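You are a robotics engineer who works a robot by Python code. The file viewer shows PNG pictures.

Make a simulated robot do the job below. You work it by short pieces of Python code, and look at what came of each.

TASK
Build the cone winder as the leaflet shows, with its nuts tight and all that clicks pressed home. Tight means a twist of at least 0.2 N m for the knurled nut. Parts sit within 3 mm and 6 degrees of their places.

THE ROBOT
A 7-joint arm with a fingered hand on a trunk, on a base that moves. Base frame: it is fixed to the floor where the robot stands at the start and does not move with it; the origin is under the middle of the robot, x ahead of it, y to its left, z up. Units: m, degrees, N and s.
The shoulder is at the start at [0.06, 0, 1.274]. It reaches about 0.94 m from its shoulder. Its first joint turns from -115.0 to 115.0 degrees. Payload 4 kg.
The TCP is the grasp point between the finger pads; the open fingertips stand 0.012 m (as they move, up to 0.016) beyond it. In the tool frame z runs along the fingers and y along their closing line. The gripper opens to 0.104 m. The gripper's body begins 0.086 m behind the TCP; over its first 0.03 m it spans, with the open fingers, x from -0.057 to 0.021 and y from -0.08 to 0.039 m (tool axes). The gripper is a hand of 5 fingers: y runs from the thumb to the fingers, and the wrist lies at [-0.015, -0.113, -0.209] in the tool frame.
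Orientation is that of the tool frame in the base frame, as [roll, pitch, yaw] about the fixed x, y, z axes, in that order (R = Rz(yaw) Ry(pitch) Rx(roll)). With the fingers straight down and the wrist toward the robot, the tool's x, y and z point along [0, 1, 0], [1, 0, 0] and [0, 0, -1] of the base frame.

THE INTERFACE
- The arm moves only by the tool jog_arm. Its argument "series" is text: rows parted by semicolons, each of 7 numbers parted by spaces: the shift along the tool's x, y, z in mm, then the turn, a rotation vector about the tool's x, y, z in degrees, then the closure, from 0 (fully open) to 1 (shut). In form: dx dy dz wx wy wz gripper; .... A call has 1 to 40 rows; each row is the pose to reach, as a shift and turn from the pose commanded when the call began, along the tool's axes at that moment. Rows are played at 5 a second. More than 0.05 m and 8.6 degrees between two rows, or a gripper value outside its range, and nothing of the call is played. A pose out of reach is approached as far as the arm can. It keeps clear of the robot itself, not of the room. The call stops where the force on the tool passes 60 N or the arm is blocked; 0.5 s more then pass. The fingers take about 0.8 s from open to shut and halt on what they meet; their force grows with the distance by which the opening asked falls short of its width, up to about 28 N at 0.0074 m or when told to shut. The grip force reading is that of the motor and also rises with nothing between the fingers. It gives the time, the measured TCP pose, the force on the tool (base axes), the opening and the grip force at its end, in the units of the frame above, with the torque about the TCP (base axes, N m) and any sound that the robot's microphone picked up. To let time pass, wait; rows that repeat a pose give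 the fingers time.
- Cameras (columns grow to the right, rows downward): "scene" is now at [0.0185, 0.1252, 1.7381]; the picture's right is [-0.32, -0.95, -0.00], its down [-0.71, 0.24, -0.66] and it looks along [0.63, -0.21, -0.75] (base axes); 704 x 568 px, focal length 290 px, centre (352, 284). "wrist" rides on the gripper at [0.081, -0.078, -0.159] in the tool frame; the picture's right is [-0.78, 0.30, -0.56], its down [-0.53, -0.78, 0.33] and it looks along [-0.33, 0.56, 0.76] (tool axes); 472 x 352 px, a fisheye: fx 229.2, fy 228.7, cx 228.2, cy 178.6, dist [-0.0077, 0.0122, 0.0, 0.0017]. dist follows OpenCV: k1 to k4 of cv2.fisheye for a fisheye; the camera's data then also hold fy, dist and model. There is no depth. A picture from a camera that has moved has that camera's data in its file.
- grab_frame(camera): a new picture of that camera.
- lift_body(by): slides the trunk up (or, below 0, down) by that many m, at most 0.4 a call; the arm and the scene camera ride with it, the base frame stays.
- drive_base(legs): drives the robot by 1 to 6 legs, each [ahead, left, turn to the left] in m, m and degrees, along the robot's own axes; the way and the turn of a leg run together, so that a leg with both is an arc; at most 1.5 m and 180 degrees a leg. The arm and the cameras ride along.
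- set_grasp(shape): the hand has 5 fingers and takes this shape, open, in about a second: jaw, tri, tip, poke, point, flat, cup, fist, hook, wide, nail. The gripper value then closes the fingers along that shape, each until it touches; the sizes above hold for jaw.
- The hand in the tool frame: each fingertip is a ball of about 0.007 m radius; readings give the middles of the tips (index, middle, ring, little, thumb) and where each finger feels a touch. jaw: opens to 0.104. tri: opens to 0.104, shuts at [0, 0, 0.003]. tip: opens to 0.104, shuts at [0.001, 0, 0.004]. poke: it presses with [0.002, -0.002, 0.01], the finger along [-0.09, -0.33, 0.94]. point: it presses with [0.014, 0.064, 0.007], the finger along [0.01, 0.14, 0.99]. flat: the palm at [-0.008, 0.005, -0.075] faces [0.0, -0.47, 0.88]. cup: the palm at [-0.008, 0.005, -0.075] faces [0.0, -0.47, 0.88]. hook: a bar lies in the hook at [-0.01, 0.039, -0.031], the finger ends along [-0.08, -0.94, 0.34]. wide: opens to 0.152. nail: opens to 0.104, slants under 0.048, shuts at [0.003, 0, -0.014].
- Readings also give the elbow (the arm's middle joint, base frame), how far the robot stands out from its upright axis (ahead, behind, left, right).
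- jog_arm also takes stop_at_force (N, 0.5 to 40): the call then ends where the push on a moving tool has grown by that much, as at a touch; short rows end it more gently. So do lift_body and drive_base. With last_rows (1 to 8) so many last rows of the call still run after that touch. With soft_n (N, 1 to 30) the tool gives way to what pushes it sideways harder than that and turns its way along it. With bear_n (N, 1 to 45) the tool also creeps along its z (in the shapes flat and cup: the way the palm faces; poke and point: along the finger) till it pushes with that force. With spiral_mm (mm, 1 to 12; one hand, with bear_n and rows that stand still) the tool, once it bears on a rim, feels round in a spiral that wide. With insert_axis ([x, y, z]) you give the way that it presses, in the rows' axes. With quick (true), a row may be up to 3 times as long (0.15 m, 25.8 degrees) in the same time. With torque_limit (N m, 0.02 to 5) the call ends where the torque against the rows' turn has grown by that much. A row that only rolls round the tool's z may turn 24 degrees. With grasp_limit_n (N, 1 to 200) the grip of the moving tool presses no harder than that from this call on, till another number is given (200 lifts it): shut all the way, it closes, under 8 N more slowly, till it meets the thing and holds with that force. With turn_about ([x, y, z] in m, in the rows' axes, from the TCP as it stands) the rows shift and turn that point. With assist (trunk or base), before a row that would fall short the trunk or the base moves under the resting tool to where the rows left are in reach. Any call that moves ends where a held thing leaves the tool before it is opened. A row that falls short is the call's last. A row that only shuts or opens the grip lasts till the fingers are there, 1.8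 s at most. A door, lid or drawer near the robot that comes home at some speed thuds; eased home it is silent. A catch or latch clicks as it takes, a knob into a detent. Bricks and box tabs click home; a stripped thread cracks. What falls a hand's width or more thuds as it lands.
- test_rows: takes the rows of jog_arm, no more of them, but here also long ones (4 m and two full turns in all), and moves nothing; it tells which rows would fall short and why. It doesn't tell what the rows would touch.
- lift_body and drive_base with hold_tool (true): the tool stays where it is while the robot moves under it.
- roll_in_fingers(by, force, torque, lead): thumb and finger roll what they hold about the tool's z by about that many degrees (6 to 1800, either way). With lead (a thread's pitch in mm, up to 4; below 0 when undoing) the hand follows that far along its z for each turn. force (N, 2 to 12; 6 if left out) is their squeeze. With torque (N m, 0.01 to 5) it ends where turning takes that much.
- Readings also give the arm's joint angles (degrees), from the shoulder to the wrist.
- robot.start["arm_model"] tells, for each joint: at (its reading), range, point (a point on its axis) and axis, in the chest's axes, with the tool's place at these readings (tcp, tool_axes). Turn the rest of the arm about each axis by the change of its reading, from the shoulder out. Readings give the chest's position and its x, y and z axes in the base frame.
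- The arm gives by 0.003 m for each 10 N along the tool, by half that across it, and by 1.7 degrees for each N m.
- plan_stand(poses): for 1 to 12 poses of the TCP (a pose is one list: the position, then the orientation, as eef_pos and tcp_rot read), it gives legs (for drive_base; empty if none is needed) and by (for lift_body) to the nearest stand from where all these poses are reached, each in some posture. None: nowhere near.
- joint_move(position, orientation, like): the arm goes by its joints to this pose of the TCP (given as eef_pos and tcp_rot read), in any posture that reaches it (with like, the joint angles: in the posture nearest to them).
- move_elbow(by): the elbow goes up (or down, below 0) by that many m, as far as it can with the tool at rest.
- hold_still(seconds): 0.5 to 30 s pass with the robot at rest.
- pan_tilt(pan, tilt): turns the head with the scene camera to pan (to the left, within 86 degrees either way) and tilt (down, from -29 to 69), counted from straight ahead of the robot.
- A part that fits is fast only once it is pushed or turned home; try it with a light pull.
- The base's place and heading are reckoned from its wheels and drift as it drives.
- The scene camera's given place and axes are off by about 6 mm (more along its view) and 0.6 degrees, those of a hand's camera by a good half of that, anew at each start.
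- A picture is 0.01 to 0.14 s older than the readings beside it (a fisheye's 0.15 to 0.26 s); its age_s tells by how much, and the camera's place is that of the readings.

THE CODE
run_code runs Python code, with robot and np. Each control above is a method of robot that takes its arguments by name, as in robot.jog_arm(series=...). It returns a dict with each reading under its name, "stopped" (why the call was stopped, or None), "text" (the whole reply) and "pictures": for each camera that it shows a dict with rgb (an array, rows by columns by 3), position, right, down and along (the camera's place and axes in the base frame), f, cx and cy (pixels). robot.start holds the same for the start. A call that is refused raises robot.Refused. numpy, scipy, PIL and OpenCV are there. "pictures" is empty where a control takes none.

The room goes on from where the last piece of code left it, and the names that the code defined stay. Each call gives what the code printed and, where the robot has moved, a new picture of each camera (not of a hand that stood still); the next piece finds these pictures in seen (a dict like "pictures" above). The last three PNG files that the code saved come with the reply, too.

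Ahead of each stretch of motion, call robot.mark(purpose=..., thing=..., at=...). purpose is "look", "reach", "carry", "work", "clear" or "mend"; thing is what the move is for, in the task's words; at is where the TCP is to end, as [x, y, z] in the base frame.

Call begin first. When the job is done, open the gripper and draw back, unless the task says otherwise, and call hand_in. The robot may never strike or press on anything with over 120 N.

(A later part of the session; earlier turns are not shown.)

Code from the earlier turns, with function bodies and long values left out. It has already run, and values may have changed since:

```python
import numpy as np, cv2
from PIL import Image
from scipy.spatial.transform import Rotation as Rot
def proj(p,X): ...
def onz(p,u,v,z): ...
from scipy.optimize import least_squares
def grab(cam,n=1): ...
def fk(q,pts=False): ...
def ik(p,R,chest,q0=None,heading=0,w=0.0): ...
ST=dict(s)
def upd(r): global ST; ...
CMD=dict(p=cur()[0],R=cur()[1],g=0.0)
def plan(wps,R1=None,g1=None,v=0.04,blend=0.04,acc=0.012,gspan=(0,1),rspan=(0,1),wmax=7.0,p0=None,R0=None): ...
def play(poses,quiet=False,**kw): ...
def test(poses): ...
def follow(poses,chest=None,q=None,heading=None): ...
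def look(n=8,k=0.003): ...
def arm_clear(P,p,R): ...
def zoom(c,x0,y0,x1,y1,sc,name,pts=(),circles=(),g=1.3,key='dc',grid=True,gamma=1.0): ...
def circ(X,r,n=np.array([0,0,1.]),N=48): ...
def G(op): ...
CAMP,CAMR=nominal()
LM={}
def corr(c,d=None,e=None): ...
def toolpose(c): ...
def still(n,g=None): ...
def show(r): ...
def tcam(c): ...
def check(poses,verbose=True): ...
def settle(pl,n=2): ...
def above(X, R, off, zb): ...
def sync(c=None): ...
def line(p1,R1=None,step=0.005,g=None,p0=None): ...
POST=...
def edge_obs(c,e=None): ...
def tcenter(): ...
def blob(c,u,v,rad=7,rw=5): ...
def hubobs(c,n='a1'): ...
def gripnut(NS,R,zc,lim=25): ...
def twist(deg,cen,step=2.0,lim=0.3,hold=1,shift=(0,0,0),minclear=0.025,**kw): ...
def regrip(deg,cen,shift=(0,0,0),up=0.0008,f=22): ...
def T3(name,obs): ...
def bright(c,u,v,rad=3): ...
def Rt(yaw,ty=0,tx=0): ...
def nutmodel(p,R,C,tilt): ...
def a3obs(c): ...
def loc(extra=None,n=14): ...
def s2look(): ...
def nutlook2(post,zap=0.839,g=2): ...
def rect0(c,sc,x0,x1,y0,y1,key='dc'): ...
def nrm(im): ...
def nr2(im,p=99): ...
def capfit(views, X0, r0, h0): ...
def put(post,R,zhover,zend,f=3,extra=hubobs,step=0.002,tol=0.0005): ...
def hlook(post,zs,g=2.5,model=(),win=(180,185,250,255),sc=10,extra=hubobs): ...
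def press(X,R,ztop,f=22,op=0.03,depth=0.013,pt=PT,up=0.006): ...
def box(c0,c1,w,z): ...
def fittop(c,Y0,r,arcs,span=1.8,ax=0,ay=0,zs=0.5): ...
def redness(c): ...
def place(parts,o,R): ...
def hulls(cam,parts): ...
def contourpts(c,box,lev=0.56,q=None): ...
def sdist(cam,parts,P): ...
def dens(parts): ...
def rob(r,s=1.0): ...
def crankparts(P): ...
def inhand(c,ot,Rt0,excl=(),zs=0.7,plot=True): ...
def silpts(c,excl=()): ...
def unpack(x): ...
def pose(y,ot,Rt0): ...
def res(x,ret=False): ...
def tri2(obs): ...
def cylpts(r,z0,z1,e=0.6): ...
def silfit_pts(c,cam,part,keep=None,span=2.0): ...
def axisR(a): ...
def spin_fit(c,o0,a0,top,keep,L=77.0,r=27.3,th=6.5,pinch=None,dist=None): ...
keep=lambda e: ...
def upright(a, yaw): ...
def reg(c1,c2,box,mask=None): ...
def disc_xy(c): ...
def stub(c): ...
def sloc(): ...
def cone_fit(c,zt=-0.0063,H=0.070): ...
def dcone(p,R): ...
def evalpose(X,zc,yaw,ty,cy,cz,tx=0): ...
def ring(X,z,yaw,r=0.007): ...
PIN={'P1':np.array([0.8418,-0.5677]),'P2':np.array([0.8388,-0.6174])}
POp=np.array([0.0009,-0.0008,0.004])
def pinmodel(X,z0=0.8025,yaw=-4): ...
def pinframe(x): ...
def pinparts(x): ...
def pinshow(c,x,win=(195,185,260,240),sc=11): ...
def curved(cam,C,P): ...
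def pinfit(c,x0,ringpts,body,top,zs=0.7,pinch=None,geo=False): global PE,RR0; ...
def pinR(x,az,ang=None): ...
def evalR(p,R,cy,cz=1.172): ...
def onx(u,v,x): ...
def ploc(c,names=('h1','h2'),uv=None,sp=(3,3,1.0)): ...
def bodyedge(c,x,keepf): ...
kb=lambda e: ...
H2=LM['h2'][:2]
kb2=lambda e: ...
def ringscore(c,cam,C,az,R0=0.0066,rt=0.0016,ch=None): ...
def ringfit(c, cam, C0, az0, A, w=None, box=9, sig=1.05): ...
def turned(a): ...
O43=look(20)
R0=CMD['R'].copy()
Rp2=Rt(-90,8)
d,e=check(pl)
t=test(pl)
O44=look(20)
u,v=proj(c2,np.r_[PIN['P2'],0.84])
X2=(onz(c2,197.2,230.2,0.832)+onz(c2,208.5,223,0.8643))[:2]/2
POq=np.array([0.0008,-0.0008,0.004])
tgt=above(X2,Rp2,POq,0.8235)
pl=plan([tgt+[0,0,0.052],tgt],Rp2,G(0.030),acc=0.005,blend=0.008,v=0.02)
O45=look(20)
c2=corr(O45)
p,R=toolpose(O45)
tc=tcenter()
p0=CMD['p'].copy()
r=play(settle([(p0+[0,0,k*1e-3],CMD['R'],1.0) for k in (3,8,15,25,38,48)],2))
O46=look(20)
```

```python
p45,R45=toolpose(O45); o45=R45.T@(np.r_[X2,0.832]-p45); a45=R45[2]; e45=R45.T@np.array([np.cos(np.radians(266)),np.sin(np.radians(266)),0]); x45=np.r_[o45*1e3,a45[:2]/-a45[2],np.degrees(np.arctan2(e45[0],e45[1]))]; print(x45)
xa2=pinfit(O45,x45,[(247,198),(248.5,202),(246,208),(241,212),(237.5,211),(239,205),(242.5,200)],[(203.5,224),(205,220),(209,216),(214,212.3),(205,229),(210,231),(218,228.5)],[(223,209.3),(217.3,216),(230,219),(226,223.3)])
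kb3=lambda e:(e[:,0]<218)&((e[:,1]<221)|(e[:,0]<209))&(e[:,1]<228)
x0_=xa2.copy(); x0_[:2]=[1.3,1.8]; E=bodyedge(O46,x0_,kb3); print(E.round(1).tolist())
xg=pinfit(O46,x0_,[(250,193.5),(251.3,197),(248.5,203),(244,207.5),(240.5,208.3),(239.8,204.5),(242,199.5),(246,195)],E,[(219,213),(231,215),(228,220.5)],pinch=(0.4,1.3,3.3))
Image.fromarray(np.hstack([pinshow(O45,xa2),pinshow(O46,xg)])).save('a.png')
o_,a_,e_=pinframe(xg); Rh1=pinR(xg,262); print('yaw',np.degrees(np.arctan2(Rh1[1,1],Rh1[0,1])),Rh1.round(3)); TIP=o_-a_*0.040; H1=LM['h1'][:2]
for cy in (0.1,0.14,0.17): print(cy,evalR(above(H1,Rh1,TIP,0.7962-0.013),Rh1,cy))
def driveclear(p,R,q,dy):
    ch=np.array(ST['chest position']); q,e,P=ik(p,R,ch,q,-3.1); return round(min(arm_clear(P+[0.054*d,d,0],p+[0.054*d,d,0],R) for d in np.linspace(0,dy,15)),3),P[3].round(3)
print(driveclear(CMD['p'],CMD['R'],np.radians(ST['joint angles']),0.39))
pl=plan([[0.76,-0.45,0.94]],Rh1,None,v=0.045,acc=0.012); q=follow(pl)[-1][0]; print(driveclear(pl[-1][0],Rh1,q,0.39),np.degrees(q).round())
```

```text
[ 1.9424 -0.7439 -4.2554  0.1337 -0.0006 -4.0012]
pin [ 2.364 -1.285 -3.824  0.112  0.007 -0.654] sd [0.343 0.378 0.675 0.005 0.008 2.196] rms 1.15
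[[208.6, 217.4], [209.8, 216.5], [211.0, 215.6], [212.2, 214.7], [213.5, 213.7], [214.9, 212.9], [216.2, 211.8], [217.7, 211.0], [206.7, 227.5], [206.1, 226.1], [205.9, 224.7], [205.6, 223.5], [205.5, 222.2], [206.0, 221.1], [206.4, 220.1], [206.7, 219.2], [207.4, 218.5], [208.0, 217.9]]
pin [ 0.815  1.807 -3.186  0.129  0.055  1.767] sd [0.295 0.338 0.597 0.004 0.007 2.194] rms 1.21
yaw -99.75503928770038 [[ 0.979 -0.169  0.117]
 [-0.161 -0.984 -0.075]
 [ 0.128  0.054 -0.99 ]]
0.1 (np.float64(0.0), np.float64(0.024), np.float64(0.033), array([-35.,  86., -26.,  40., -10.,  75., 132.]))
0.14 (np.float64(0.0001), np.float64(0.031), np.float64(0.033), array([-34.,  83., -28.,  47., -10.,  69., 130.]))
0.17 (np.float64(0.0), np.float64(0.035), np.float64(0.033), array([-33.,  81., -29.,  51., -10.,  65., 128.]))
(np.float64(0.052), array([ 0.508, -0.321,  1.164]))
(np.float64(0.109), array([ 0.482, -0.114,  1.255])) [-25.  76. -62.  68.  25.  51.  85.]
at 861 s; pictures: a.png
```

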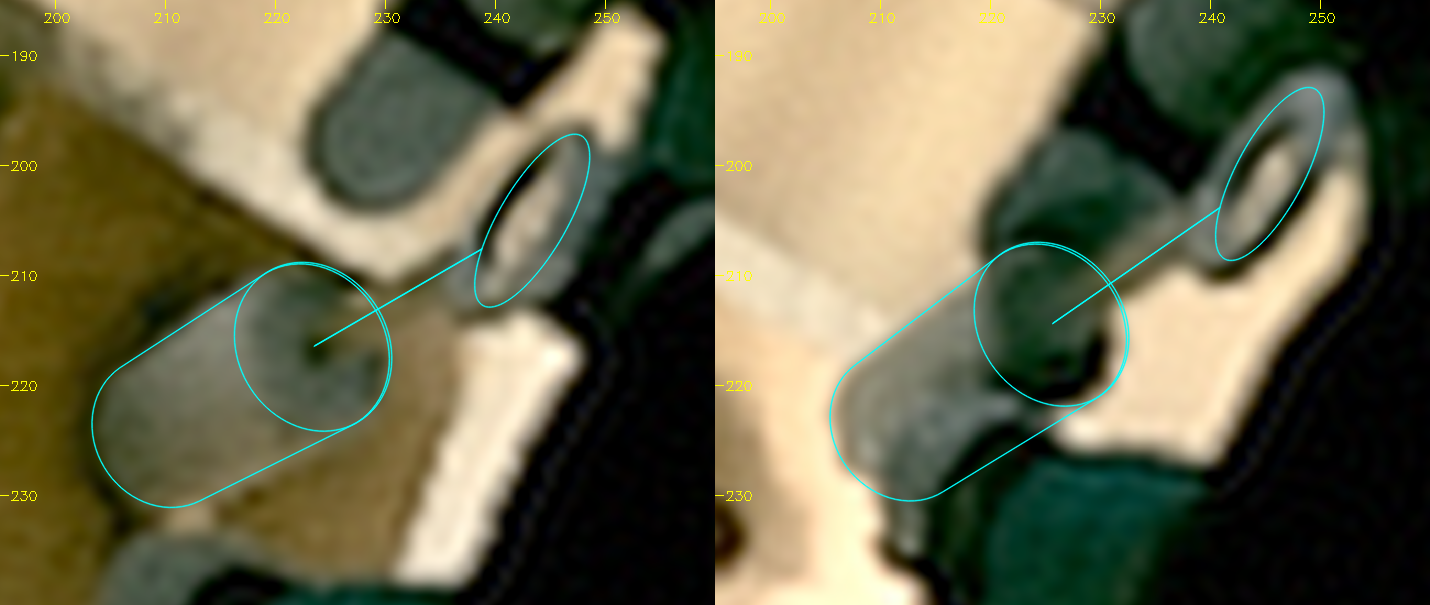

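```python
ch=np.array(ST['chest position'])
for dy,dz in ((0.40,0),(0.42,0),(0.40,0.06),(0.42,0.06),(0.40,0.12)):
    sh=np.array([0.054*dy,dy,dz])
    pl1=plan([[0.77,-0.43,0.93]],Rh1,None,v=0.045,acc=0.012); q=follow(pl1)[-1][0]
    tg=above(H1,Rh1,TIP,0.7962+0.010)
    pl2=plan([[0.785,0.17,0.93],[tg[0],tg[1],0.90],tg,tg-[0,0,0.023]],Rh1,None,p0=pl1[-1][0]+sh,R0=Rh1,v=0.045,blend=0.04,acc=0.01)
    o=follow(pl2,ch+sh,q); print(dy,dz,'leaf',[round(float(arm_clear(P,p,R)),3) for (q_,e,P),(p,R,g) in zip(o,pl2)][-5:],np.degrees(o[-1][0]).round(),o[-1][2][3].round(3),round(max(x[1] for x in o),4))
S=grab('scene',4)
print(onz(S,97,322,0.783),onz(S,48,515,0.783),onz(S,197,517,0.0),onz(S,178,520,0.0))
```

```text
0.4 0 leaf [0.071, 0.045, 0.023, 0.008, 0.0] [-43.  92. -60.  49.  27.  69. 114.] [0.457 0.381 1.16 ] 0.0001
0.42 0 leaf [0.07, 0.044, 0.023, 0.009, 0.002] [-42.  92. -60.  52.  27.  67. 112.] [0.461 0.399 1.163] 0.0001
0.4 0.06 leaf [0.076, 0.05, 0.03, 0.017, 0.01] [-40.  99. -59.  42.  28.  68. 118.] [0.465 0.365 1.178] 0.0001
0.42 0.06 leaf [0.081, 0.055, 0.033, 0.02, 0.012] [-40.  98. -59.  45.  28.  66. 116.] [0.468 0.383 1.181] 0.0001
0.4 0.12 leaf [0.087, 0.062, 0.039, 0.025, 0.018] [-35. 107. -59.  30.  27.  70. 124.] [0.472 0.336 1.192] 0.0001
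[1.004  0.4977 0.783 ] [0.4376 0.5166 0.783 ] [0.4603 0.4875 0.    ] [0.4809 0.5651 0.    ]
at 861 s; pictures: none, as the robot has not moved
```

```python
dy=0.40; sh=np.array([0.054*dy,dy,0])
pl1=plan([[0.77,-0.43,0.93]],Rh1,None,v=0.045,acc=0.012); q1,_,P1_=follow(pl1)[-1]; print('elbow after pull-in',P1_[3].round(3),np.degrees(q1).round())
def swivel(q,p,R,chest,dq3,n=12):
    for k in range(n):
        T,P,A=fk(q,True); J=np.vstack([np.cross(A,T[:3,3]-P).T,0.2*A.T]); nv=np.linalg.svd(J)[2][-1]; nv=nv/nv[2]*np.radians(dq3)/n
        q,e,P=ik(p,R,chest,q+nv,-3.1)
    return q,P
for dq3 in (20,35,50,65,80):
    q,P=swivel(q1.copy(),pl1[-1][0],Rh1,ch,dq3)
    tg=above(H1,Rh1,TIP,0.7962+0.010)
    pl2=plan([[0.785,0.17,0.93],[tg[0],tg[1],0.90],tg,tg-[0,0,0.023]],Rh1,None,p0=pl1[-1][0]+sh,R0=Rh1,v=0.045,blend=0.04,acc=0.01)
    o=follow(pl2,ch+sh,q); print(dq3,'elbow',P[3].round(3),np.degrees(q).round(),'leaf',[round(float(arm_clear(P,p,R)),3) for (q_,e,P),(p,R,g) in zip(o,pl2)][-3:],np.degrees(o[-1][0]).round(),o[-1][2][3].round(3))
    if dq3 in(50,65):
        qa=np.radians(ST['joint angles']); Rz=Rot.from_euler('z',-3.1,degrees=True).as_matrix()
        tr=[(Rz@fk(qa+(q-qa)*t)[:3,3]+ch,Rz@fk(qa+(q-qa)*t)[:3,:3]) for t in np.linspace(0,1,9)]
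        print('  cam x',[round(float((p+R@CAMP)[0]-0.054*((p+R@CAMP)[1]+0.543)),3) for p,R in tr],'z',[round(float(p[2]),3) for p,R in tr])
```

```text
elbow after pull-in [ 0.482 -0.108  1.245] [-26.  78. -62.  66.  25.  53.  87.]
20 elbow [ 0.481 -0.153  1.299] [-19.  69. -42.  66.  -2.  51. 102.] leaf [0.045, 0.031, 0.024] [-37.  85. -39.  49.   2.  67. 124.] [0.479 0.35  1.204]
35 elbow [ 0.479 -0.195  1.324] [-12.  64. -27.  66. -21.  52. 112.] leaf [0.057, 0.043, 0.036] [-31.  81. -23.  49. -16.  68. 131.] [0.495 0.318 1.226]
50 elbow [ 0.476 -0.238  1.338] [ -4.  62. -12.  66. -37.  56. 120.] leaf [0.064, 0.051, 0.044] [-24.  80.  -7.  49. -33.  70. 138.] [0.509 0.282 1.236]
  cam x [0.898, 0.891, 0.884, 0.876, 0.868, 0.861, 0.853, 0.845, 0.834] z [0.88, 0.894, 0.904, 0.91, 0.913, 0.916, 0.919, 0.924, 0.93]
65 elbow [ 0.472 -0.282  1.341] [  4.  61.   3.  66. -52.  61. 126.] leaf [0.068, 0.054, 0.048] [-18.  80.   7.  49. -48.  74. 143.] [0.521 0.246 1.236]
  cam x [0.898, 0.887, 0.875, 0.865, 0.857, 0.851, 0.846, 0.841, 0.834] z [0.88, 0.889, 0.894, 0.895, 0.896, 0.899, 0.905, 0.915, 0.93]
80 elbow [ 0.467 -0.326  1.333] [ 12.  63.  18.  66. -65.  67. 130.] leaf [0.067, 0.055, 0.049] [-12.  81.  21.  49. -62.  79. 146.] [0.53  0.212 1.227]
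at 861 s; pictures: none, as the robot has not moved
```

```python
q,P=swivel(q1.copy(),pl1[-1][0],Rh1,ch,52)
r=upd(robot.joint_move(position=[0.77,-0.43,0.93],orientation=Rot.from_matrix(Rh1).as_euler('xyz',degrees=True).round(2).tolist(),like=np.degrees(q).round(1).tolist())); print(r['stopped'],r['eef_pos'],r['joint angles'],r['elbow'],r.get('touch'),r['opening']); sync()
assert not r['stopped'] and r.get('touch')
dcl=driveclear(CMD['p'],CMD['R'],np.radians(ST['joint angles']),0.39); print(dcl); assert dcl[0]>0.05
r=upd(robot.drive_base(legs=[[0,0.39,0]])); print(r['stopped'],r['robot x, y, heading'],r['eef_pos'],r.get('touch'),r['opening']); sync()
O47=look(16); c2=corr(O47)
zoom(c2,60,150,330,352,5,'a.png',g=1.8,gamma=0.7,circles=[circ(LM['h1'],0.003),circ(np.r_[POST['s2'],0.84],0.0135),circ(np.r_[POST['a3'],0.8645],0.012),circ(np.r_[H2,0.8257],0.0068),np.array([LM[k] for k in('cBL','cBR')])])
```

```text
None [0.7694, -0.4296, 0.9294] [-3.2, 61.5, -9.6, 65.9, -39.6, 56.8, 120.8] [0.4712, -0.2445, 1.3415] [[-0.0002, 0.0074, 0.0044], None, None, None, [0.0003, -0.0043, 0.0031]] 0.0103
(np.float64(0.129), array([ 0.475, -0.243,  1.339]))
None [0.1245, 0.1476, -3.5] [0.7924, -0.0406, 0.9307] [[0.0007, 0.0079, 0.0038], None, None, None, [0.0012, -0.0061, 0.003]] 0.0106
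at 866 s; pictures: scene, wrist, a.png
```

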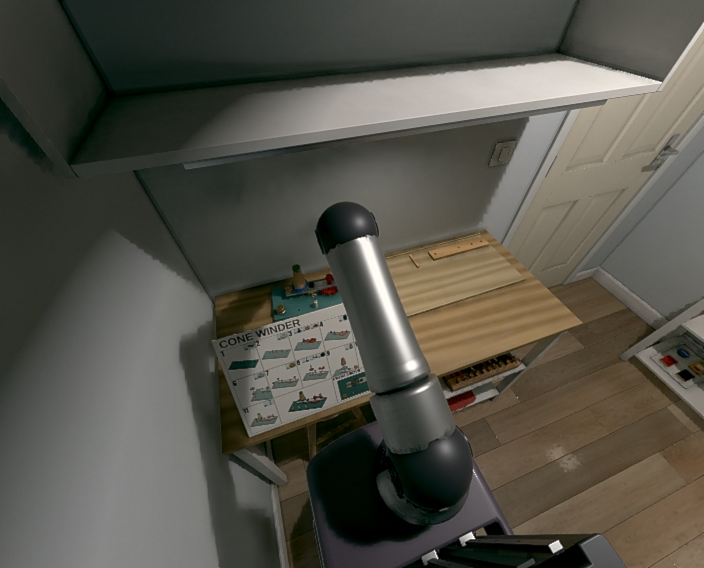

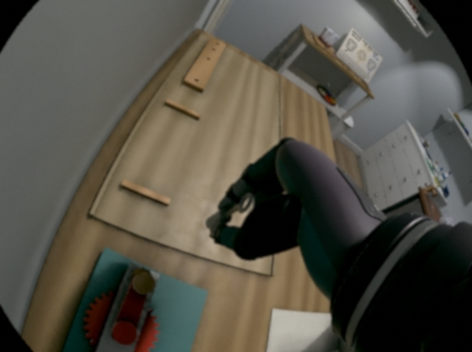

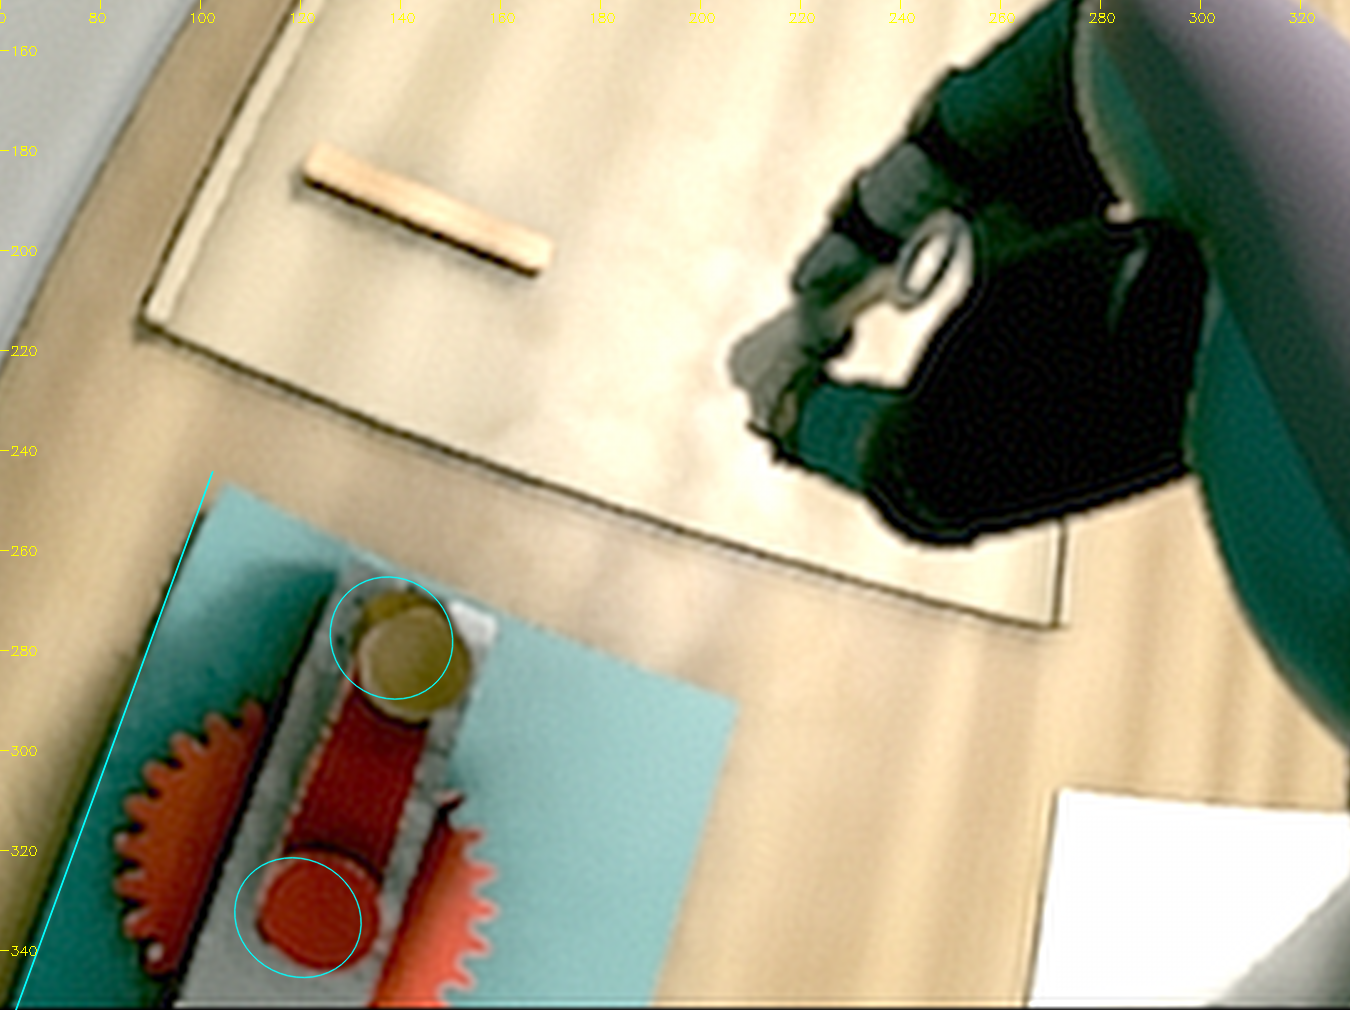

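```python
DR=np.array([-0.0033,0.0012])
tg=above(H1+DR,Rh1,TIP,0.7962+0.010)
pl=plan([[0.783,0.185,0.93],[tg[0],tg[1]+0.003,0.895],tg],Rh1,None,v=0.045,blend=0.03,acc=0.009); d,e=check(pl+[(tg-[0,0,0.023],Rh1,1)]); print(min(dcone(p,R) for p,R,g in pl)); print(test(pl)); assert d>0.03
print(np.array([p for p,_,_ in pl]).round(3)[-7:])
r=play(settle(pl,2)); show(r); tcenter(); print(r['opening'],r['elbow'])
O48=look(20); c2=corr(O48,None,np.r_[-DR*1e3,0,0,0,0]); print(proj(c2,LM['h1']))
zoom(c2,130,150,280,300,6.5,'a.png',g=2.4,gamma=0.7,circles=[circ(LM['h1'],0.003),circ(np.r_[POST['s3'],0.826],0.0135),circ(np.r_[POST['s1'],0.84],0.0135)]+pinmodel(H2,0.7962,-16))
```

```text
rows 13 leaflet clear 0.043 ik err 0.0001 q [-25.  80.  -5.  49. -35.  71. 139.]
0.03954005937535766
every row is in reach
fingertips at the last pose, as now bent (base frame): [[0.791, 0.208, 0.839], [0.778, 0.228, 0.899], [0.761, 0.233, 0.903], [0.748, 0.236, 0.907], [0.794, 0.232, 0.839]]
[[0.786 0.122 0.93 ]
 [0.784 0.162 0.93 ]
 [0.787 0.2   0.916]
 [0.791 0.219 0.891]
 [0.792 0.222 0.867]
 [0.792 0.221 0.851]
 [0.792 0.221 0.843]]
{'stopped': None, 'clock': 869.6, 'eef_pos': [0.7923, 0.2209, 0.8432], 'tcp_rot': [176.8, -7.4, -9.3], 'contact_force': [0.4, 0.6, -0.1], 'torque': [-0.02, -0.04, -0.01], 'opening': 0.0095, 'gripper_force': 6.5}
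mean force: [0.02, -0.08, -0.16]
fingertips: [[0.001, 0.0124, 0.004], [-0.0073, -0.0024, -0.0586], [-0.0247, -0.0048, -0.0646], [-0.0374, -0.0061, -0.0696], [-0.001, -0.0112, 0.0034]]
touch: [[0.0002, 0.0085, 0.0049], -, -, -, [-0.0005, -0.0058, 0.0032]]
joint angles: [-24.9, 76.2, -5.1, 51.3, -34.7, 72.1, 138.3]
touch mid [-0.2  1.4  4. ]
0.0095 [0.5033, 0.2726, 1.2559]
[203.5939 228.4514]
at 870 s; pictures: scene, wrist, a.png
```

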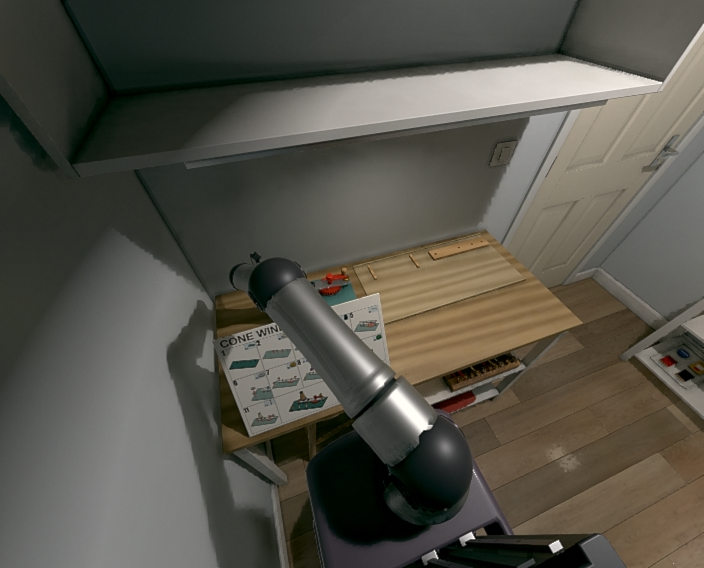

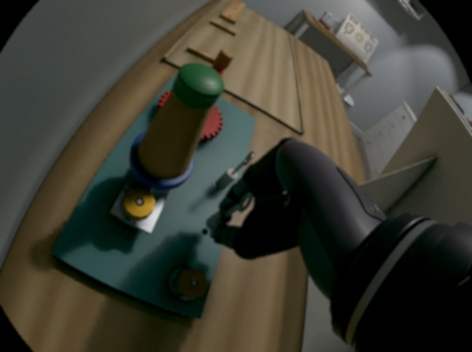

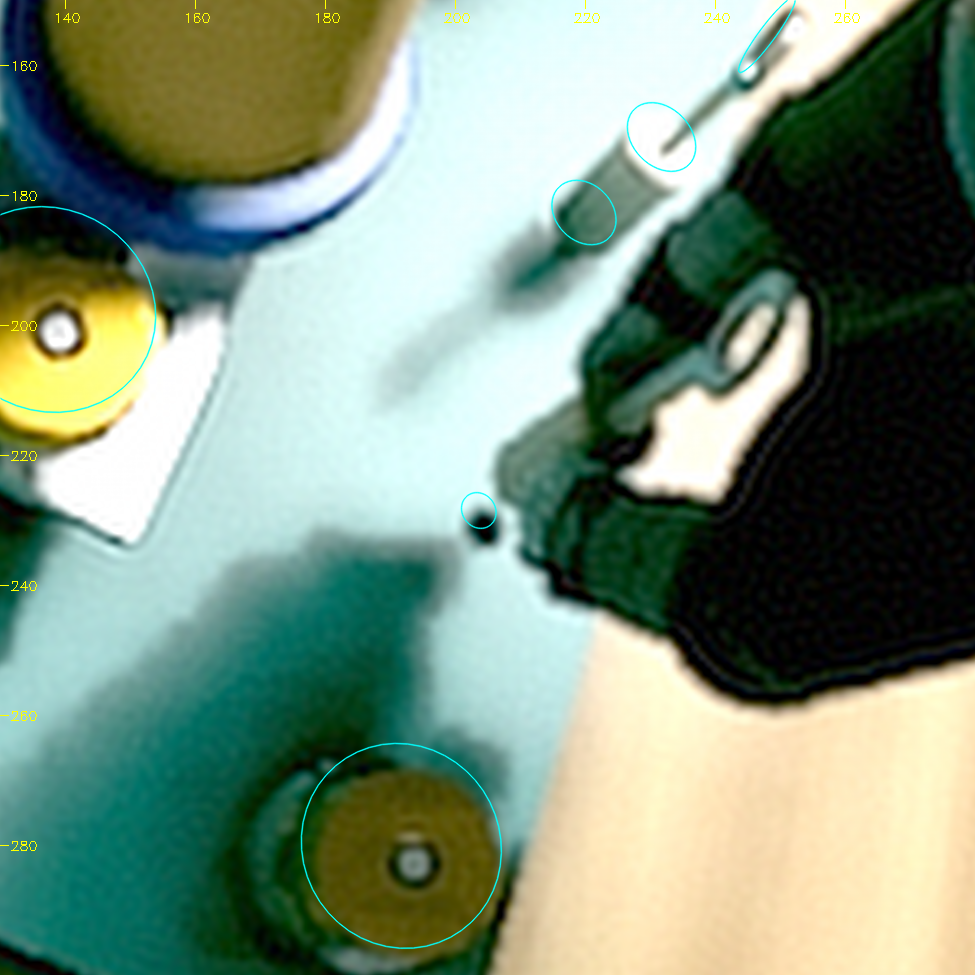

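```python
O48['e']=np.array([2,-3.5,0,0,0,0.])
def ploc2(c,use_hole=True,sp=(4,4,0.8)):
    c0=corr(c,None,c['e']); ob=[]
    if use_hole: ob.append((LM['h1'],*blob(c,*proj(c0,LM['h1']),rad=2,rw=3.5),0.2))
    print([np.round(o[1:3],1) for o in ob]); e0=c['e'].copy(); eo=edge_obs(c)
    def res(e):
        cc=corr(c,None,e); return np.r_[np.ravel([(proj(cc,X)-[u,v])/s for X,u,v,s in ob]),np.ravel([(proj(cc,X)-f(c,*proj(c0,X)))/0.3 for X,f in XLM]),(e[:3]-np.r_[e0[:2],0.5])/np.array(sp),e[3:]/0.15]
    e=least_squares(res,e0,loss='soft_l1').x; c['e']=e; cc=corr(c,None,e)
    p,R=toolpose(c); Re=Rot.from_rotvec(np.radians(e[3:])).as_matrix(); pc=corr(c)['position']; c['tp']=(pc+e[:3]*1e-3+Re@(p-pc),Re@R); CMD['p'],CMD['R']=c['tp'][0].copy(),c['tp'][1].copy(); print('e',e.round(2),res(e)[:-6].round(1)); return cc
XLM=[]
cc=ploc2(O48)
def bright(c,u,v):
    d=dict(avg=255-c['avg']*1.0); I=c['avg'][...,2].astype(np.float32); yy,xx=np.mgrid[:I.shape[0],:I.shape[1]]
    for k in range(4):
        m=np.hypot(xx-u,yy-v)<4.2; w=np.clip(I[m]-np.percentile(I[m],25),0,None); u,v=w@xx[m]/w.sum(),w@yy[m]/w.sum()
    return np.array([u,v])
for nm,z,uv in (('s1',0.8375,(139,201)),('s3',0.8226,(193.7,282.7))):
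    b=bright(O48,*uv); X=onz(cc,*b,z); print(nm,b,X,LM[nm+'top']); XLM.append((X,bright))
E=bodyedge(O48,xg,kb3); print(E.round(1).tolist())
Image.fromarray(np.hstack([zoom(cc,195,185,260,240,11,None,g=2.2,gamma=0.8),pinshow(O48,xg)])).save('a.png')
Image.fromarray(np.hstack([zoom(cc,236,142,262,168,13,None,g=1.3,gamma=0.9,circles=q) for q in [()]+[[ringscore(0,cc,np.r_[H2,0.7962+0.0618],az)] for az in (70,76,82)]])).save('b.png')
```

```text
[array([204.3, 231.3])]
e [ 4.74 -3.85  0.47 -0.   -0.01  0.01] [-0. -0.]
s1 [139.1572 201.3264] [0.8694 0.2268 0.8375] [0.8703 0.2273 0.8375]
s3 [193.6689 282.3868] [0.8064 0.2759 0.8226] [0.8091 0.2776 0.8226]
[[207.3, 218.4], [208.4, 217.6], [209.7, 216.8], [210.9, 215.7], [212.1, 214.6], [213.6, 213.8], [215.1, 212.9], [216.5, 211.8], [207.4, 227.1], [206.5, 226.2], [206.2, 225.1], [206.2, 223.9], [206.0, 222.9], [206.0, 221.8], [206.1, 220.7], [206.4, 219.7], [207.0, 218.8]]
at 870 s; pictures: a.png, b.png
```

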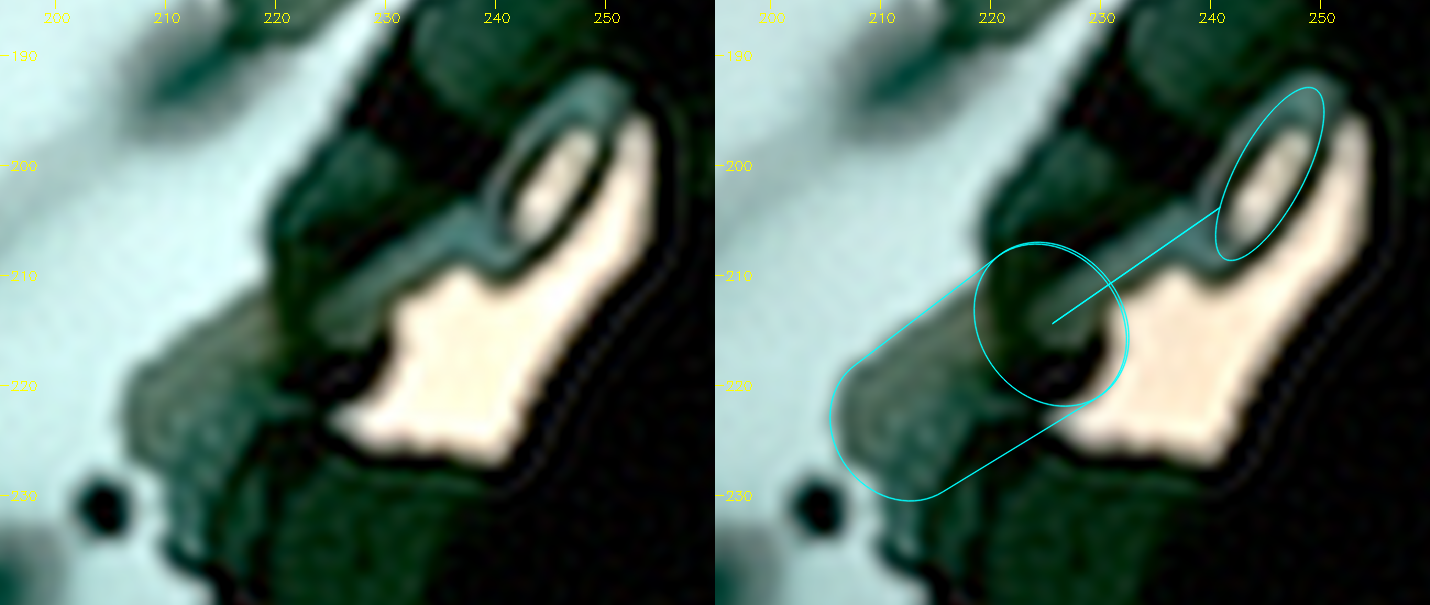

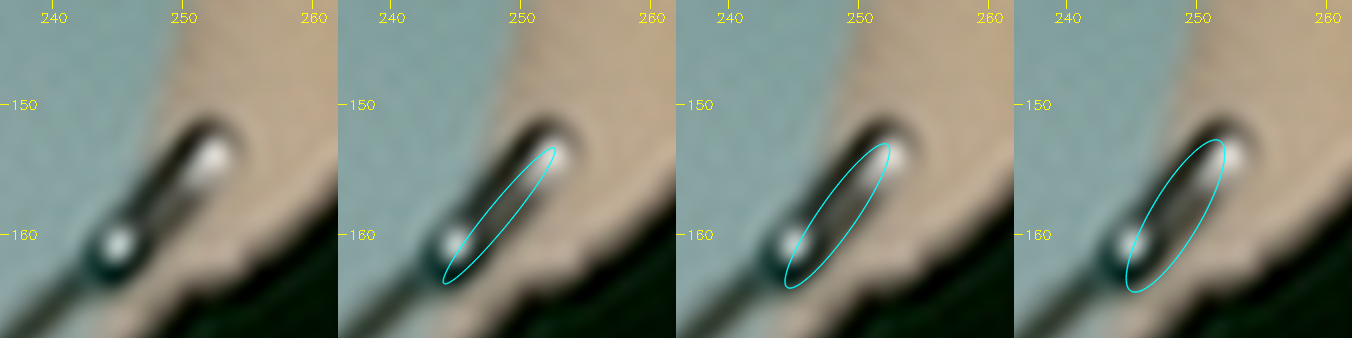

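```python
xh=pinfit(O48,xg,[(249.7,193.7),(250.6,197),(248.3,202.7),(244,207.5),(240.3,208.6),(239.8,204.5),(241.8,199.8),(245.8,195)],E,[(219,213),(231,215),(228,220.5)],pinch=(0.2,1.3,3.5))
o_,a_,e_=pinframe(xh); TIP=o_-a_*0.040
print('tip err',((CMD['p']+CMD['R']@TIP-LM['h1'])*1e3).round(1),(CMD['R']@a_).round(3),np.degrees(np.arctan2(*(CMD['R']@e_)[1::-1]))%360)
Rh1=pinR(xh,263); e0=CMD['p']+CMD['R']@TIP-LM['h1']
p1=above(H1+0.15*e0[:2],Rh1,TIP,0.7962+0.0035)
r=play(settle([((CMD['p']+p1)/2,Rh1,1.0),(p1,Rh1,1.0)],2),quiet=True); print(r['contact_force'],r['opening'],r.get('touch'))
O49=look(20); O49['e']=O48['e'].copy(); cc=ploc2(O49,use_hole=False,sp=(2,2,0.8))
print('tip err',((CMD['p']+CMD['R']@TIP-LM['h1'])*1e3).round(1),(CMD['R']@a_).round(3))
Image.fromarray(np.hstack([zoom(cc,195,185,260,240,11,None,g=2.2,gamma=0.8,circles=[circ(LM['h1'],0.0025)]),pinshow(O49,xh)])).save('a.png')
```

```text
pin [ 0.584  2.139 -2.722  0.135  0.043  1.932] sd [0.297 0.338 0.6   0.004 0.007 2.238] rms 1.18
tip err [ 0.6 -2.6 10. ] [0.01  0.013 1.   ] 262.15578205352733
[-0.5, 0.7, -0.8] 0.0095 [[0.0001, 0.0081, 0.0038], None, None, None, [-0.0003, -0.0049, 0.003]]
[]
e [ 5.38 -4.22  0.41  0.    0.03  0.17] [-1.1  0.5  0.9 -0.8]
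tip err [-1.3 -2.1  2.5] [ 0.005 -0.001  1.   ]
at 871 s; pictures: scene, wrist, a.png
```

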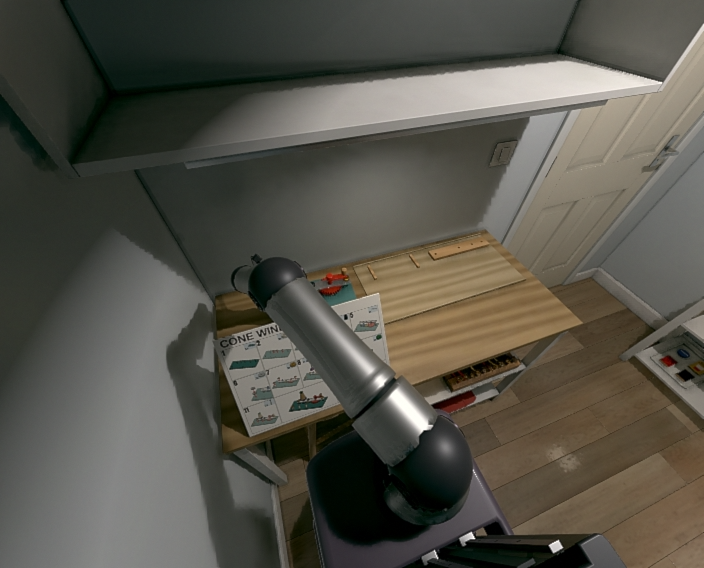

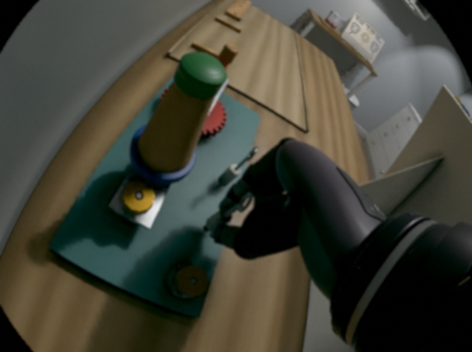

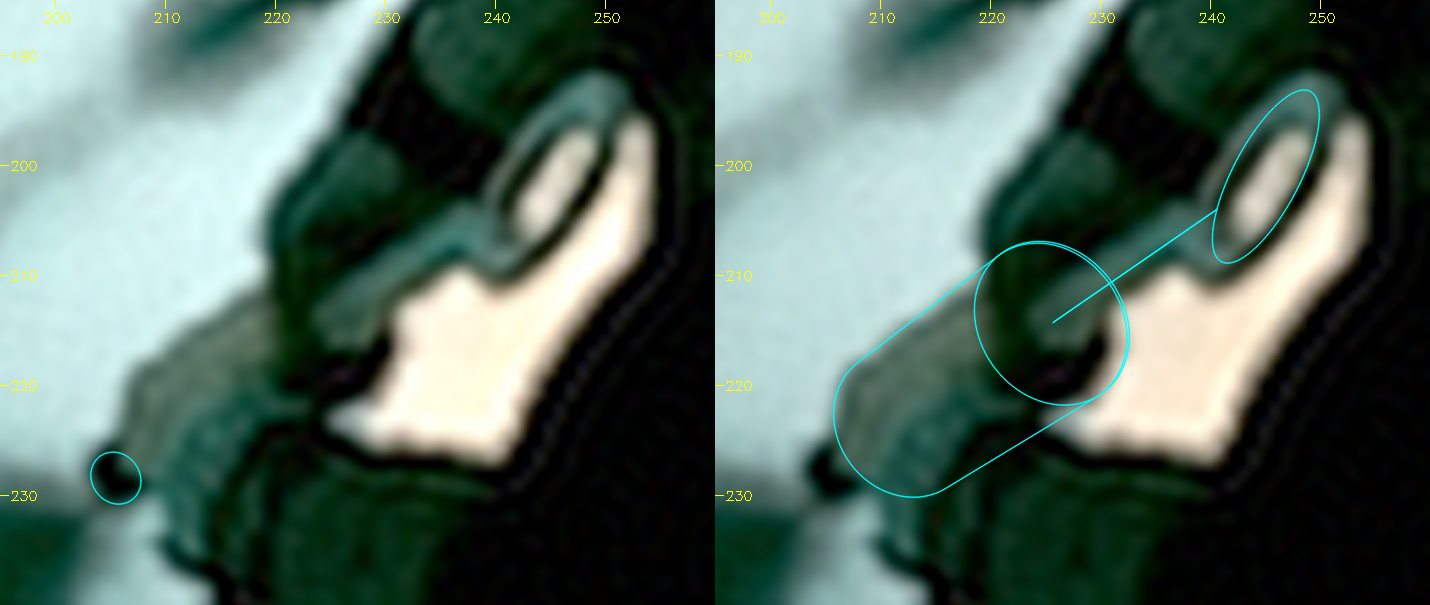

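```python
p0=CMD['p'].copy(); R0=CMD['R'].copy()
r=play(settle([(p0+[0.001,0.0016,0.0004],R0,1.0)],2),quiet=True)
O50=look(20); O50['e']=O49['e'].copy(); cc=ploc2(O50,use_hole=False,sp=(2,2,0.8)); e0=CMD['p']+CMD['R']@TIP-LM['h1']; print('tip err',(e0*1e3).round(1))
im=zoom(cc,195,185,260,240,11,None,g=2.2,gamma=0.8,circles=[circ(LM['h1'],0.0025)])
e1=e0[:2]-[-0.0003,-0.0004]
if np.hypot(*e1)<0.0012:
    p0=CMD['p'].copy(); R0=CMD['R'].copy(); d=np.r_[-0.6*e1,0]
    r=play(settle([(p0+d-[0,0,0.001*k],R0,1.0) for k in range(1,10)],1),stop_at_force=2.0); show(r)
O51=look(20); O51['e']=O50['e'].copy(); cc=ploc2(O51,use_hole=False,sp=(2,2,0.8)); print('tip err',((CMD['p']+CMD['R']@TIP-LM['h1'])*1e3).round(1))
Image.fromarray(np.hstack([im,pinshow(O51,xh)])).save('a.png')
```

```text
[]
e [ 4.62 -4.26 -0.11  0.01  0.02  0.05] [-0.1  0.7  0.1 -0.7]
tip err [-0.  -0.2  2.9]
{'stopped': None, 'clock': 873.5, 'eef_pos': [0.7924, 0.2242, 0.8274], 'tcp_rot': [177.6, -7.4, -8.4], 'contact_force': [-0.5, 0.0, 0.6], 'torque': [0.02, 0.05, 0.02], 'opening': 0.0112, 'gripper_force': 6.3}
fingertips: [[0.0015, 0.0119, 0.0038], [-0.0073, -0.0024, -0.0586], [-0.0247, -0.0048, -0.0646], [-0.0362, -0.005, -0.0711], [-0.0004, -0.0092, 0.0025]]
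touch: [[0.0012, 0.009, 0.0031], -, -, -, [0.0009, -0.0054, 0.0033]]
joint angles: [-25.0, 77.3, -5.1, 51.6, -34.7, 69.8, 138.7]
[]
e [ 6.22 -3.13  0.82  0.02  0.02  0.11] [-1.1  0.1  1.  -0.2]
tip err [ 0.3  0.3 -5.3]
at 873 s; pictures: scene, wrist, a.png
```

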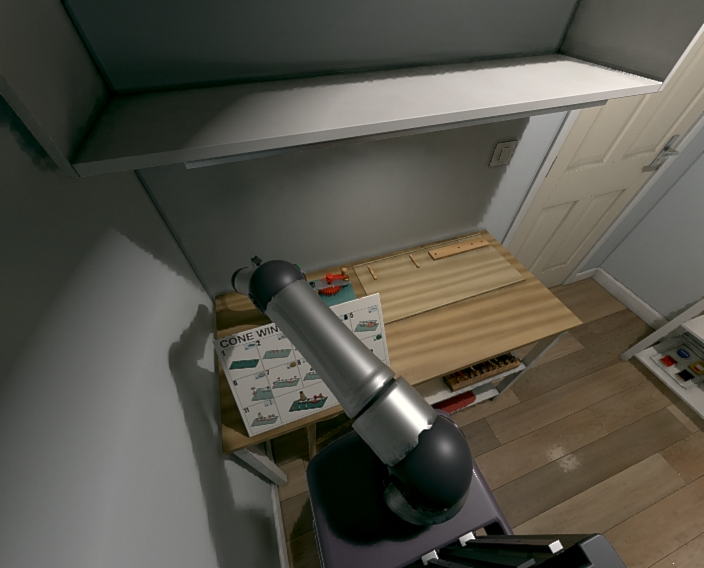

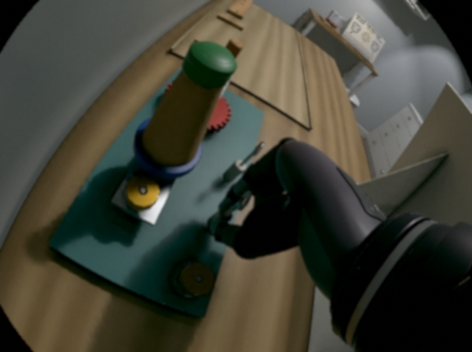

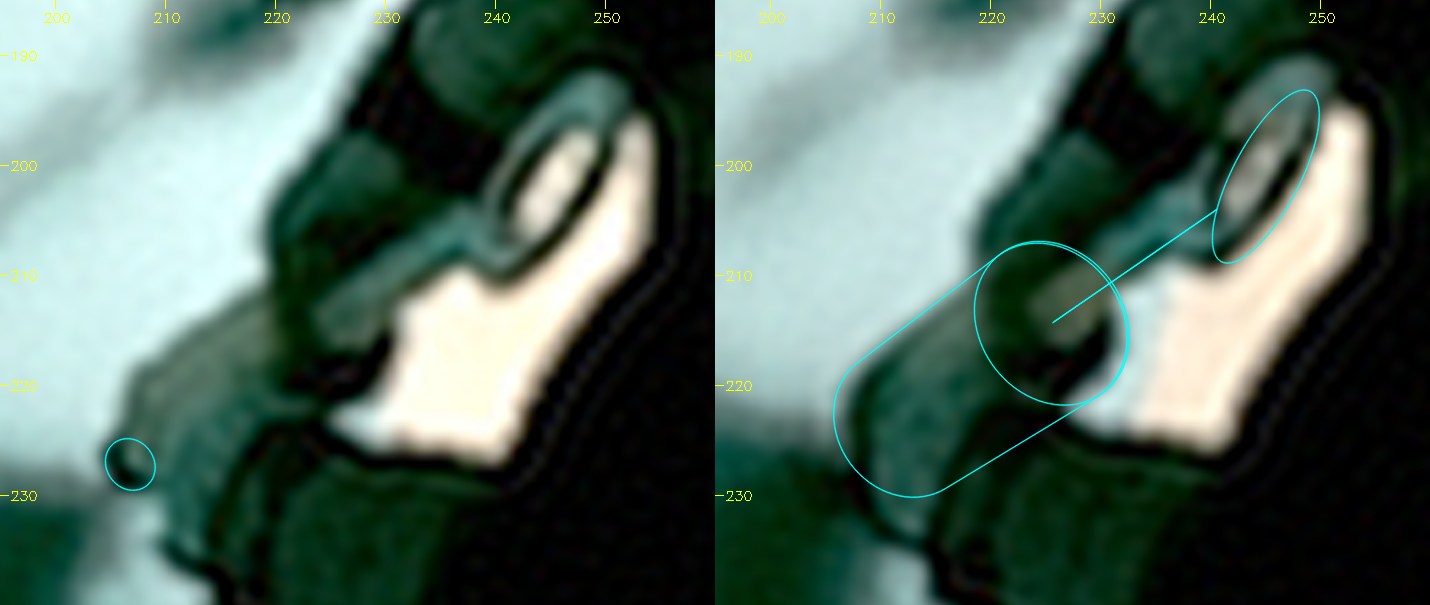

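```python
def ringimg(c,cam,C,az):
    return zoom(cam,233,186,257,214,15,None,g=3.0,gamma=0.8,circles=[ringscore(0,cam,C,az)] if az else ())
cc=corr(O51,None,O51['e']); C=onz(cc,244.3,199.8,0.7962+0.005+0.0618); print(C)
cc0=corr(O50,None,O50['e']); C0_=onz(cc0,245.2,201.2,0.7962+0.0134+0.0618)
c45=corr(O45); C45=onz(c45,243.2,205.2,0.8643)
Image.fromarray(np.vstack([np.hstack([ringimg(O51,cc,C,az) for az in (0,74,82,90)]),np.hstack([ringimg(O50,cc0,C0_,az) for az in (0,74,82,90)]),np.hstack([ringimg(O45,c45,C45,az) for az in (0,79,87,95)])])).save('a.png')
```

```text
[0.7972 0.217  0.863 ]
at 873 s; pictures: a.png
```

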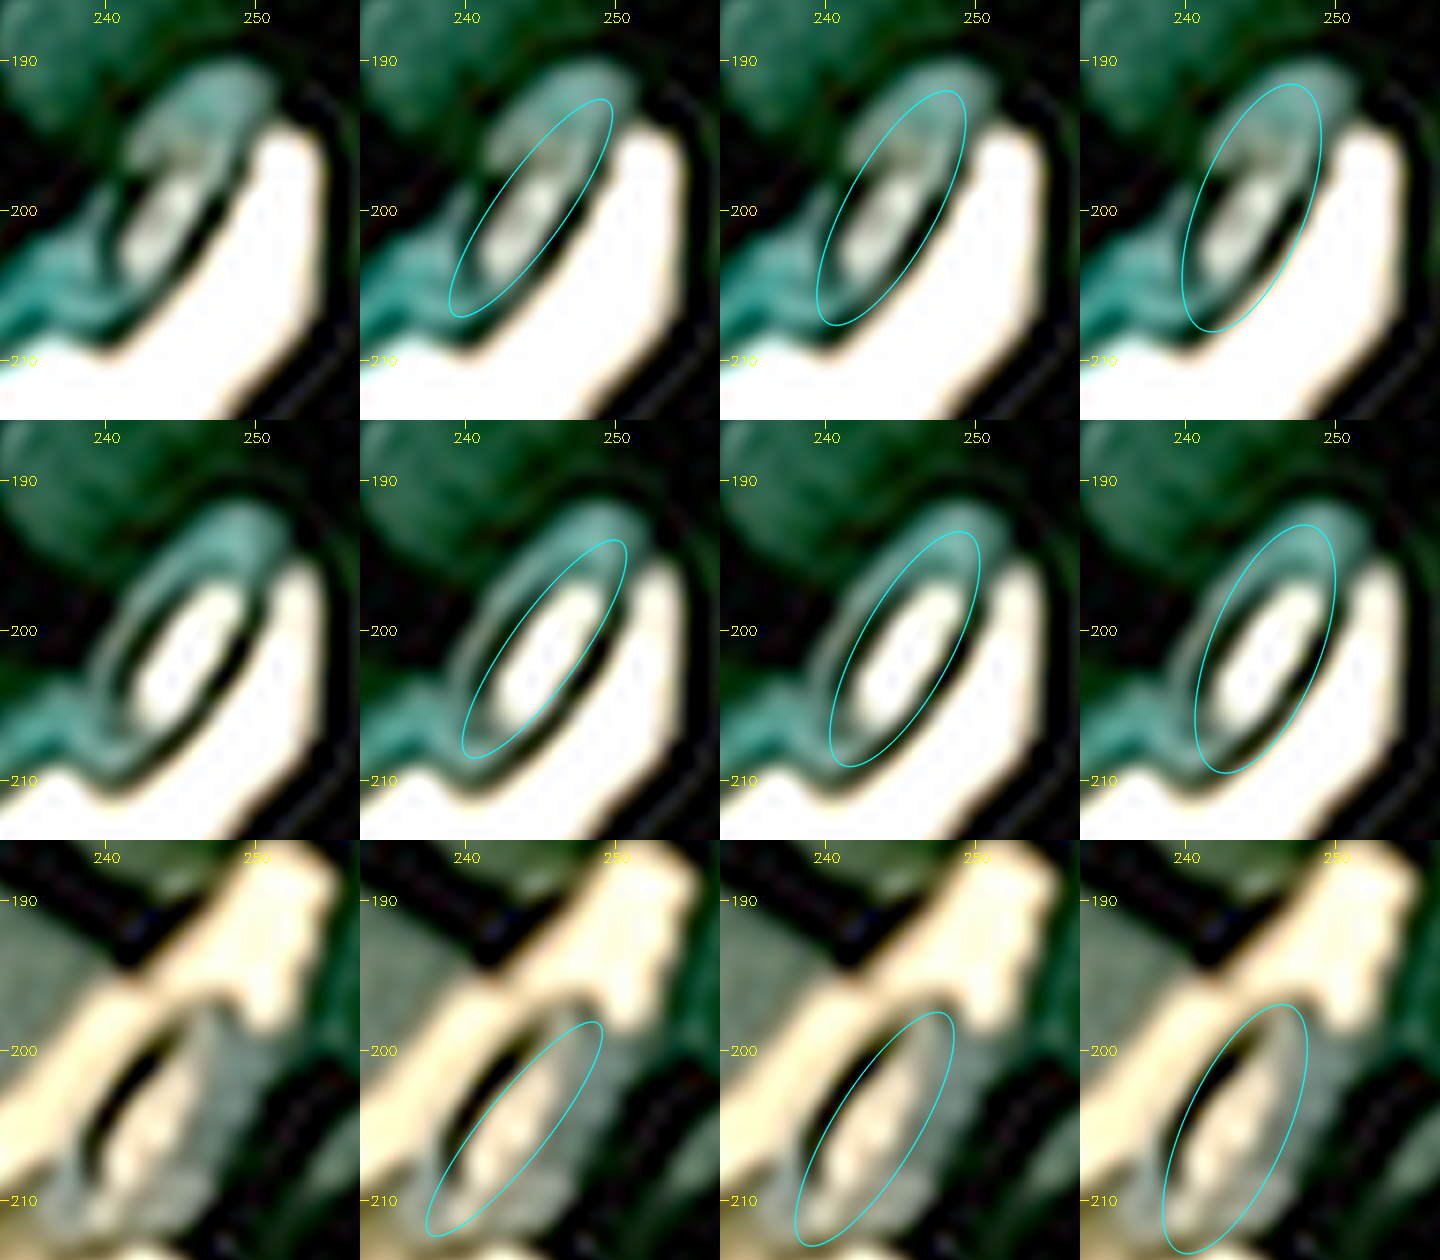

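```python
robot.mark(purpose='work',thing='second guide pin',at=[0.792,0.224,0.820])
r=play(line(CMD['p']+[-0.0006,-0.0003,-0.012],CMD['R'],0.0015),stop_at_force=14,grasp_limit_n=10); print(r['text'])
O52=look(20); O52['e']=O51['e'].copy(); cc=ploc2(O52,use_hole=False,sp=(2,2,0.8))
Image.fromarray(np.hstack([zoom(cc,195,183,265,240,10,None,g=2.5,gamma=0.8,circles=q) for q in ((),pinmodel(H1,0.7962,-8))])).save('a.png')
```

```text
{'stopped': None, 'clock': 875.6, 'eef_pos': [0.7926, 0.2228, 0.8203], 'tcp_rot': [177.6, -7.5, -8.5], 'contact_force': [-4.2, -1.7, 9.4], 'torque': [-0.04, 0.03, -0.05], 'opening': 0.008, 'gripper_force': 9.9}
clock: 875.6
eef_pos: [0.7926, 0.2228, 0.8203]
tcp_rot: [177.6, -7.5, -8.5]
contact_force: [-4.2, -1.7, 9.4]
torque: [-0.04, 0.03, -0.05]
opening: 0.008
gripper_force: 9.9
shape: tip
fingertips: [[0.0005, 0.0105, 0.0025], [-0.0073, -0.0024, -0.0586], [-0.0247, -0.0048, -0.0646], [-0.0362, -0.005, -0.0711], [-0.0014, -0.0071, 0.0018]]
touch: [[0.0013, 0.0086, 0.0032], -, -, -, [-0.0011, -0.0042, 0.0019]]
joint angles: [-25.0, 78.7, -5.2, 50.5, -34.6, 69.7, 138.9]
elbow: [0.5058, 0.2711, 1.2417]
joints allow a turn about the tool's z of: [50.0, -70.0]
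trunk travel left (down, up): [-0.753, 0.237]
robot x, y, heading: [0.1245, 0.1478, -3.5]
stands out: [0.686, 0.276, 0.305, 0.276]
chest position: [0.1283, 0.1526, 1.172]
chest axes: [[0.9982, -0.0607, -0.0009], [0.0607, 0.9982, -0.0012], [0.001, 0.0011, 1.0]]
head pan, tilt: [-18.8, 48.4]
heard: snap
[]
e [ 4.81 -3.73  0.44 -0.    0.04  0.05] [-0.3  0.3  0.3 -0.3]
at 876 s; pictures: scene, wrist, a.png
```

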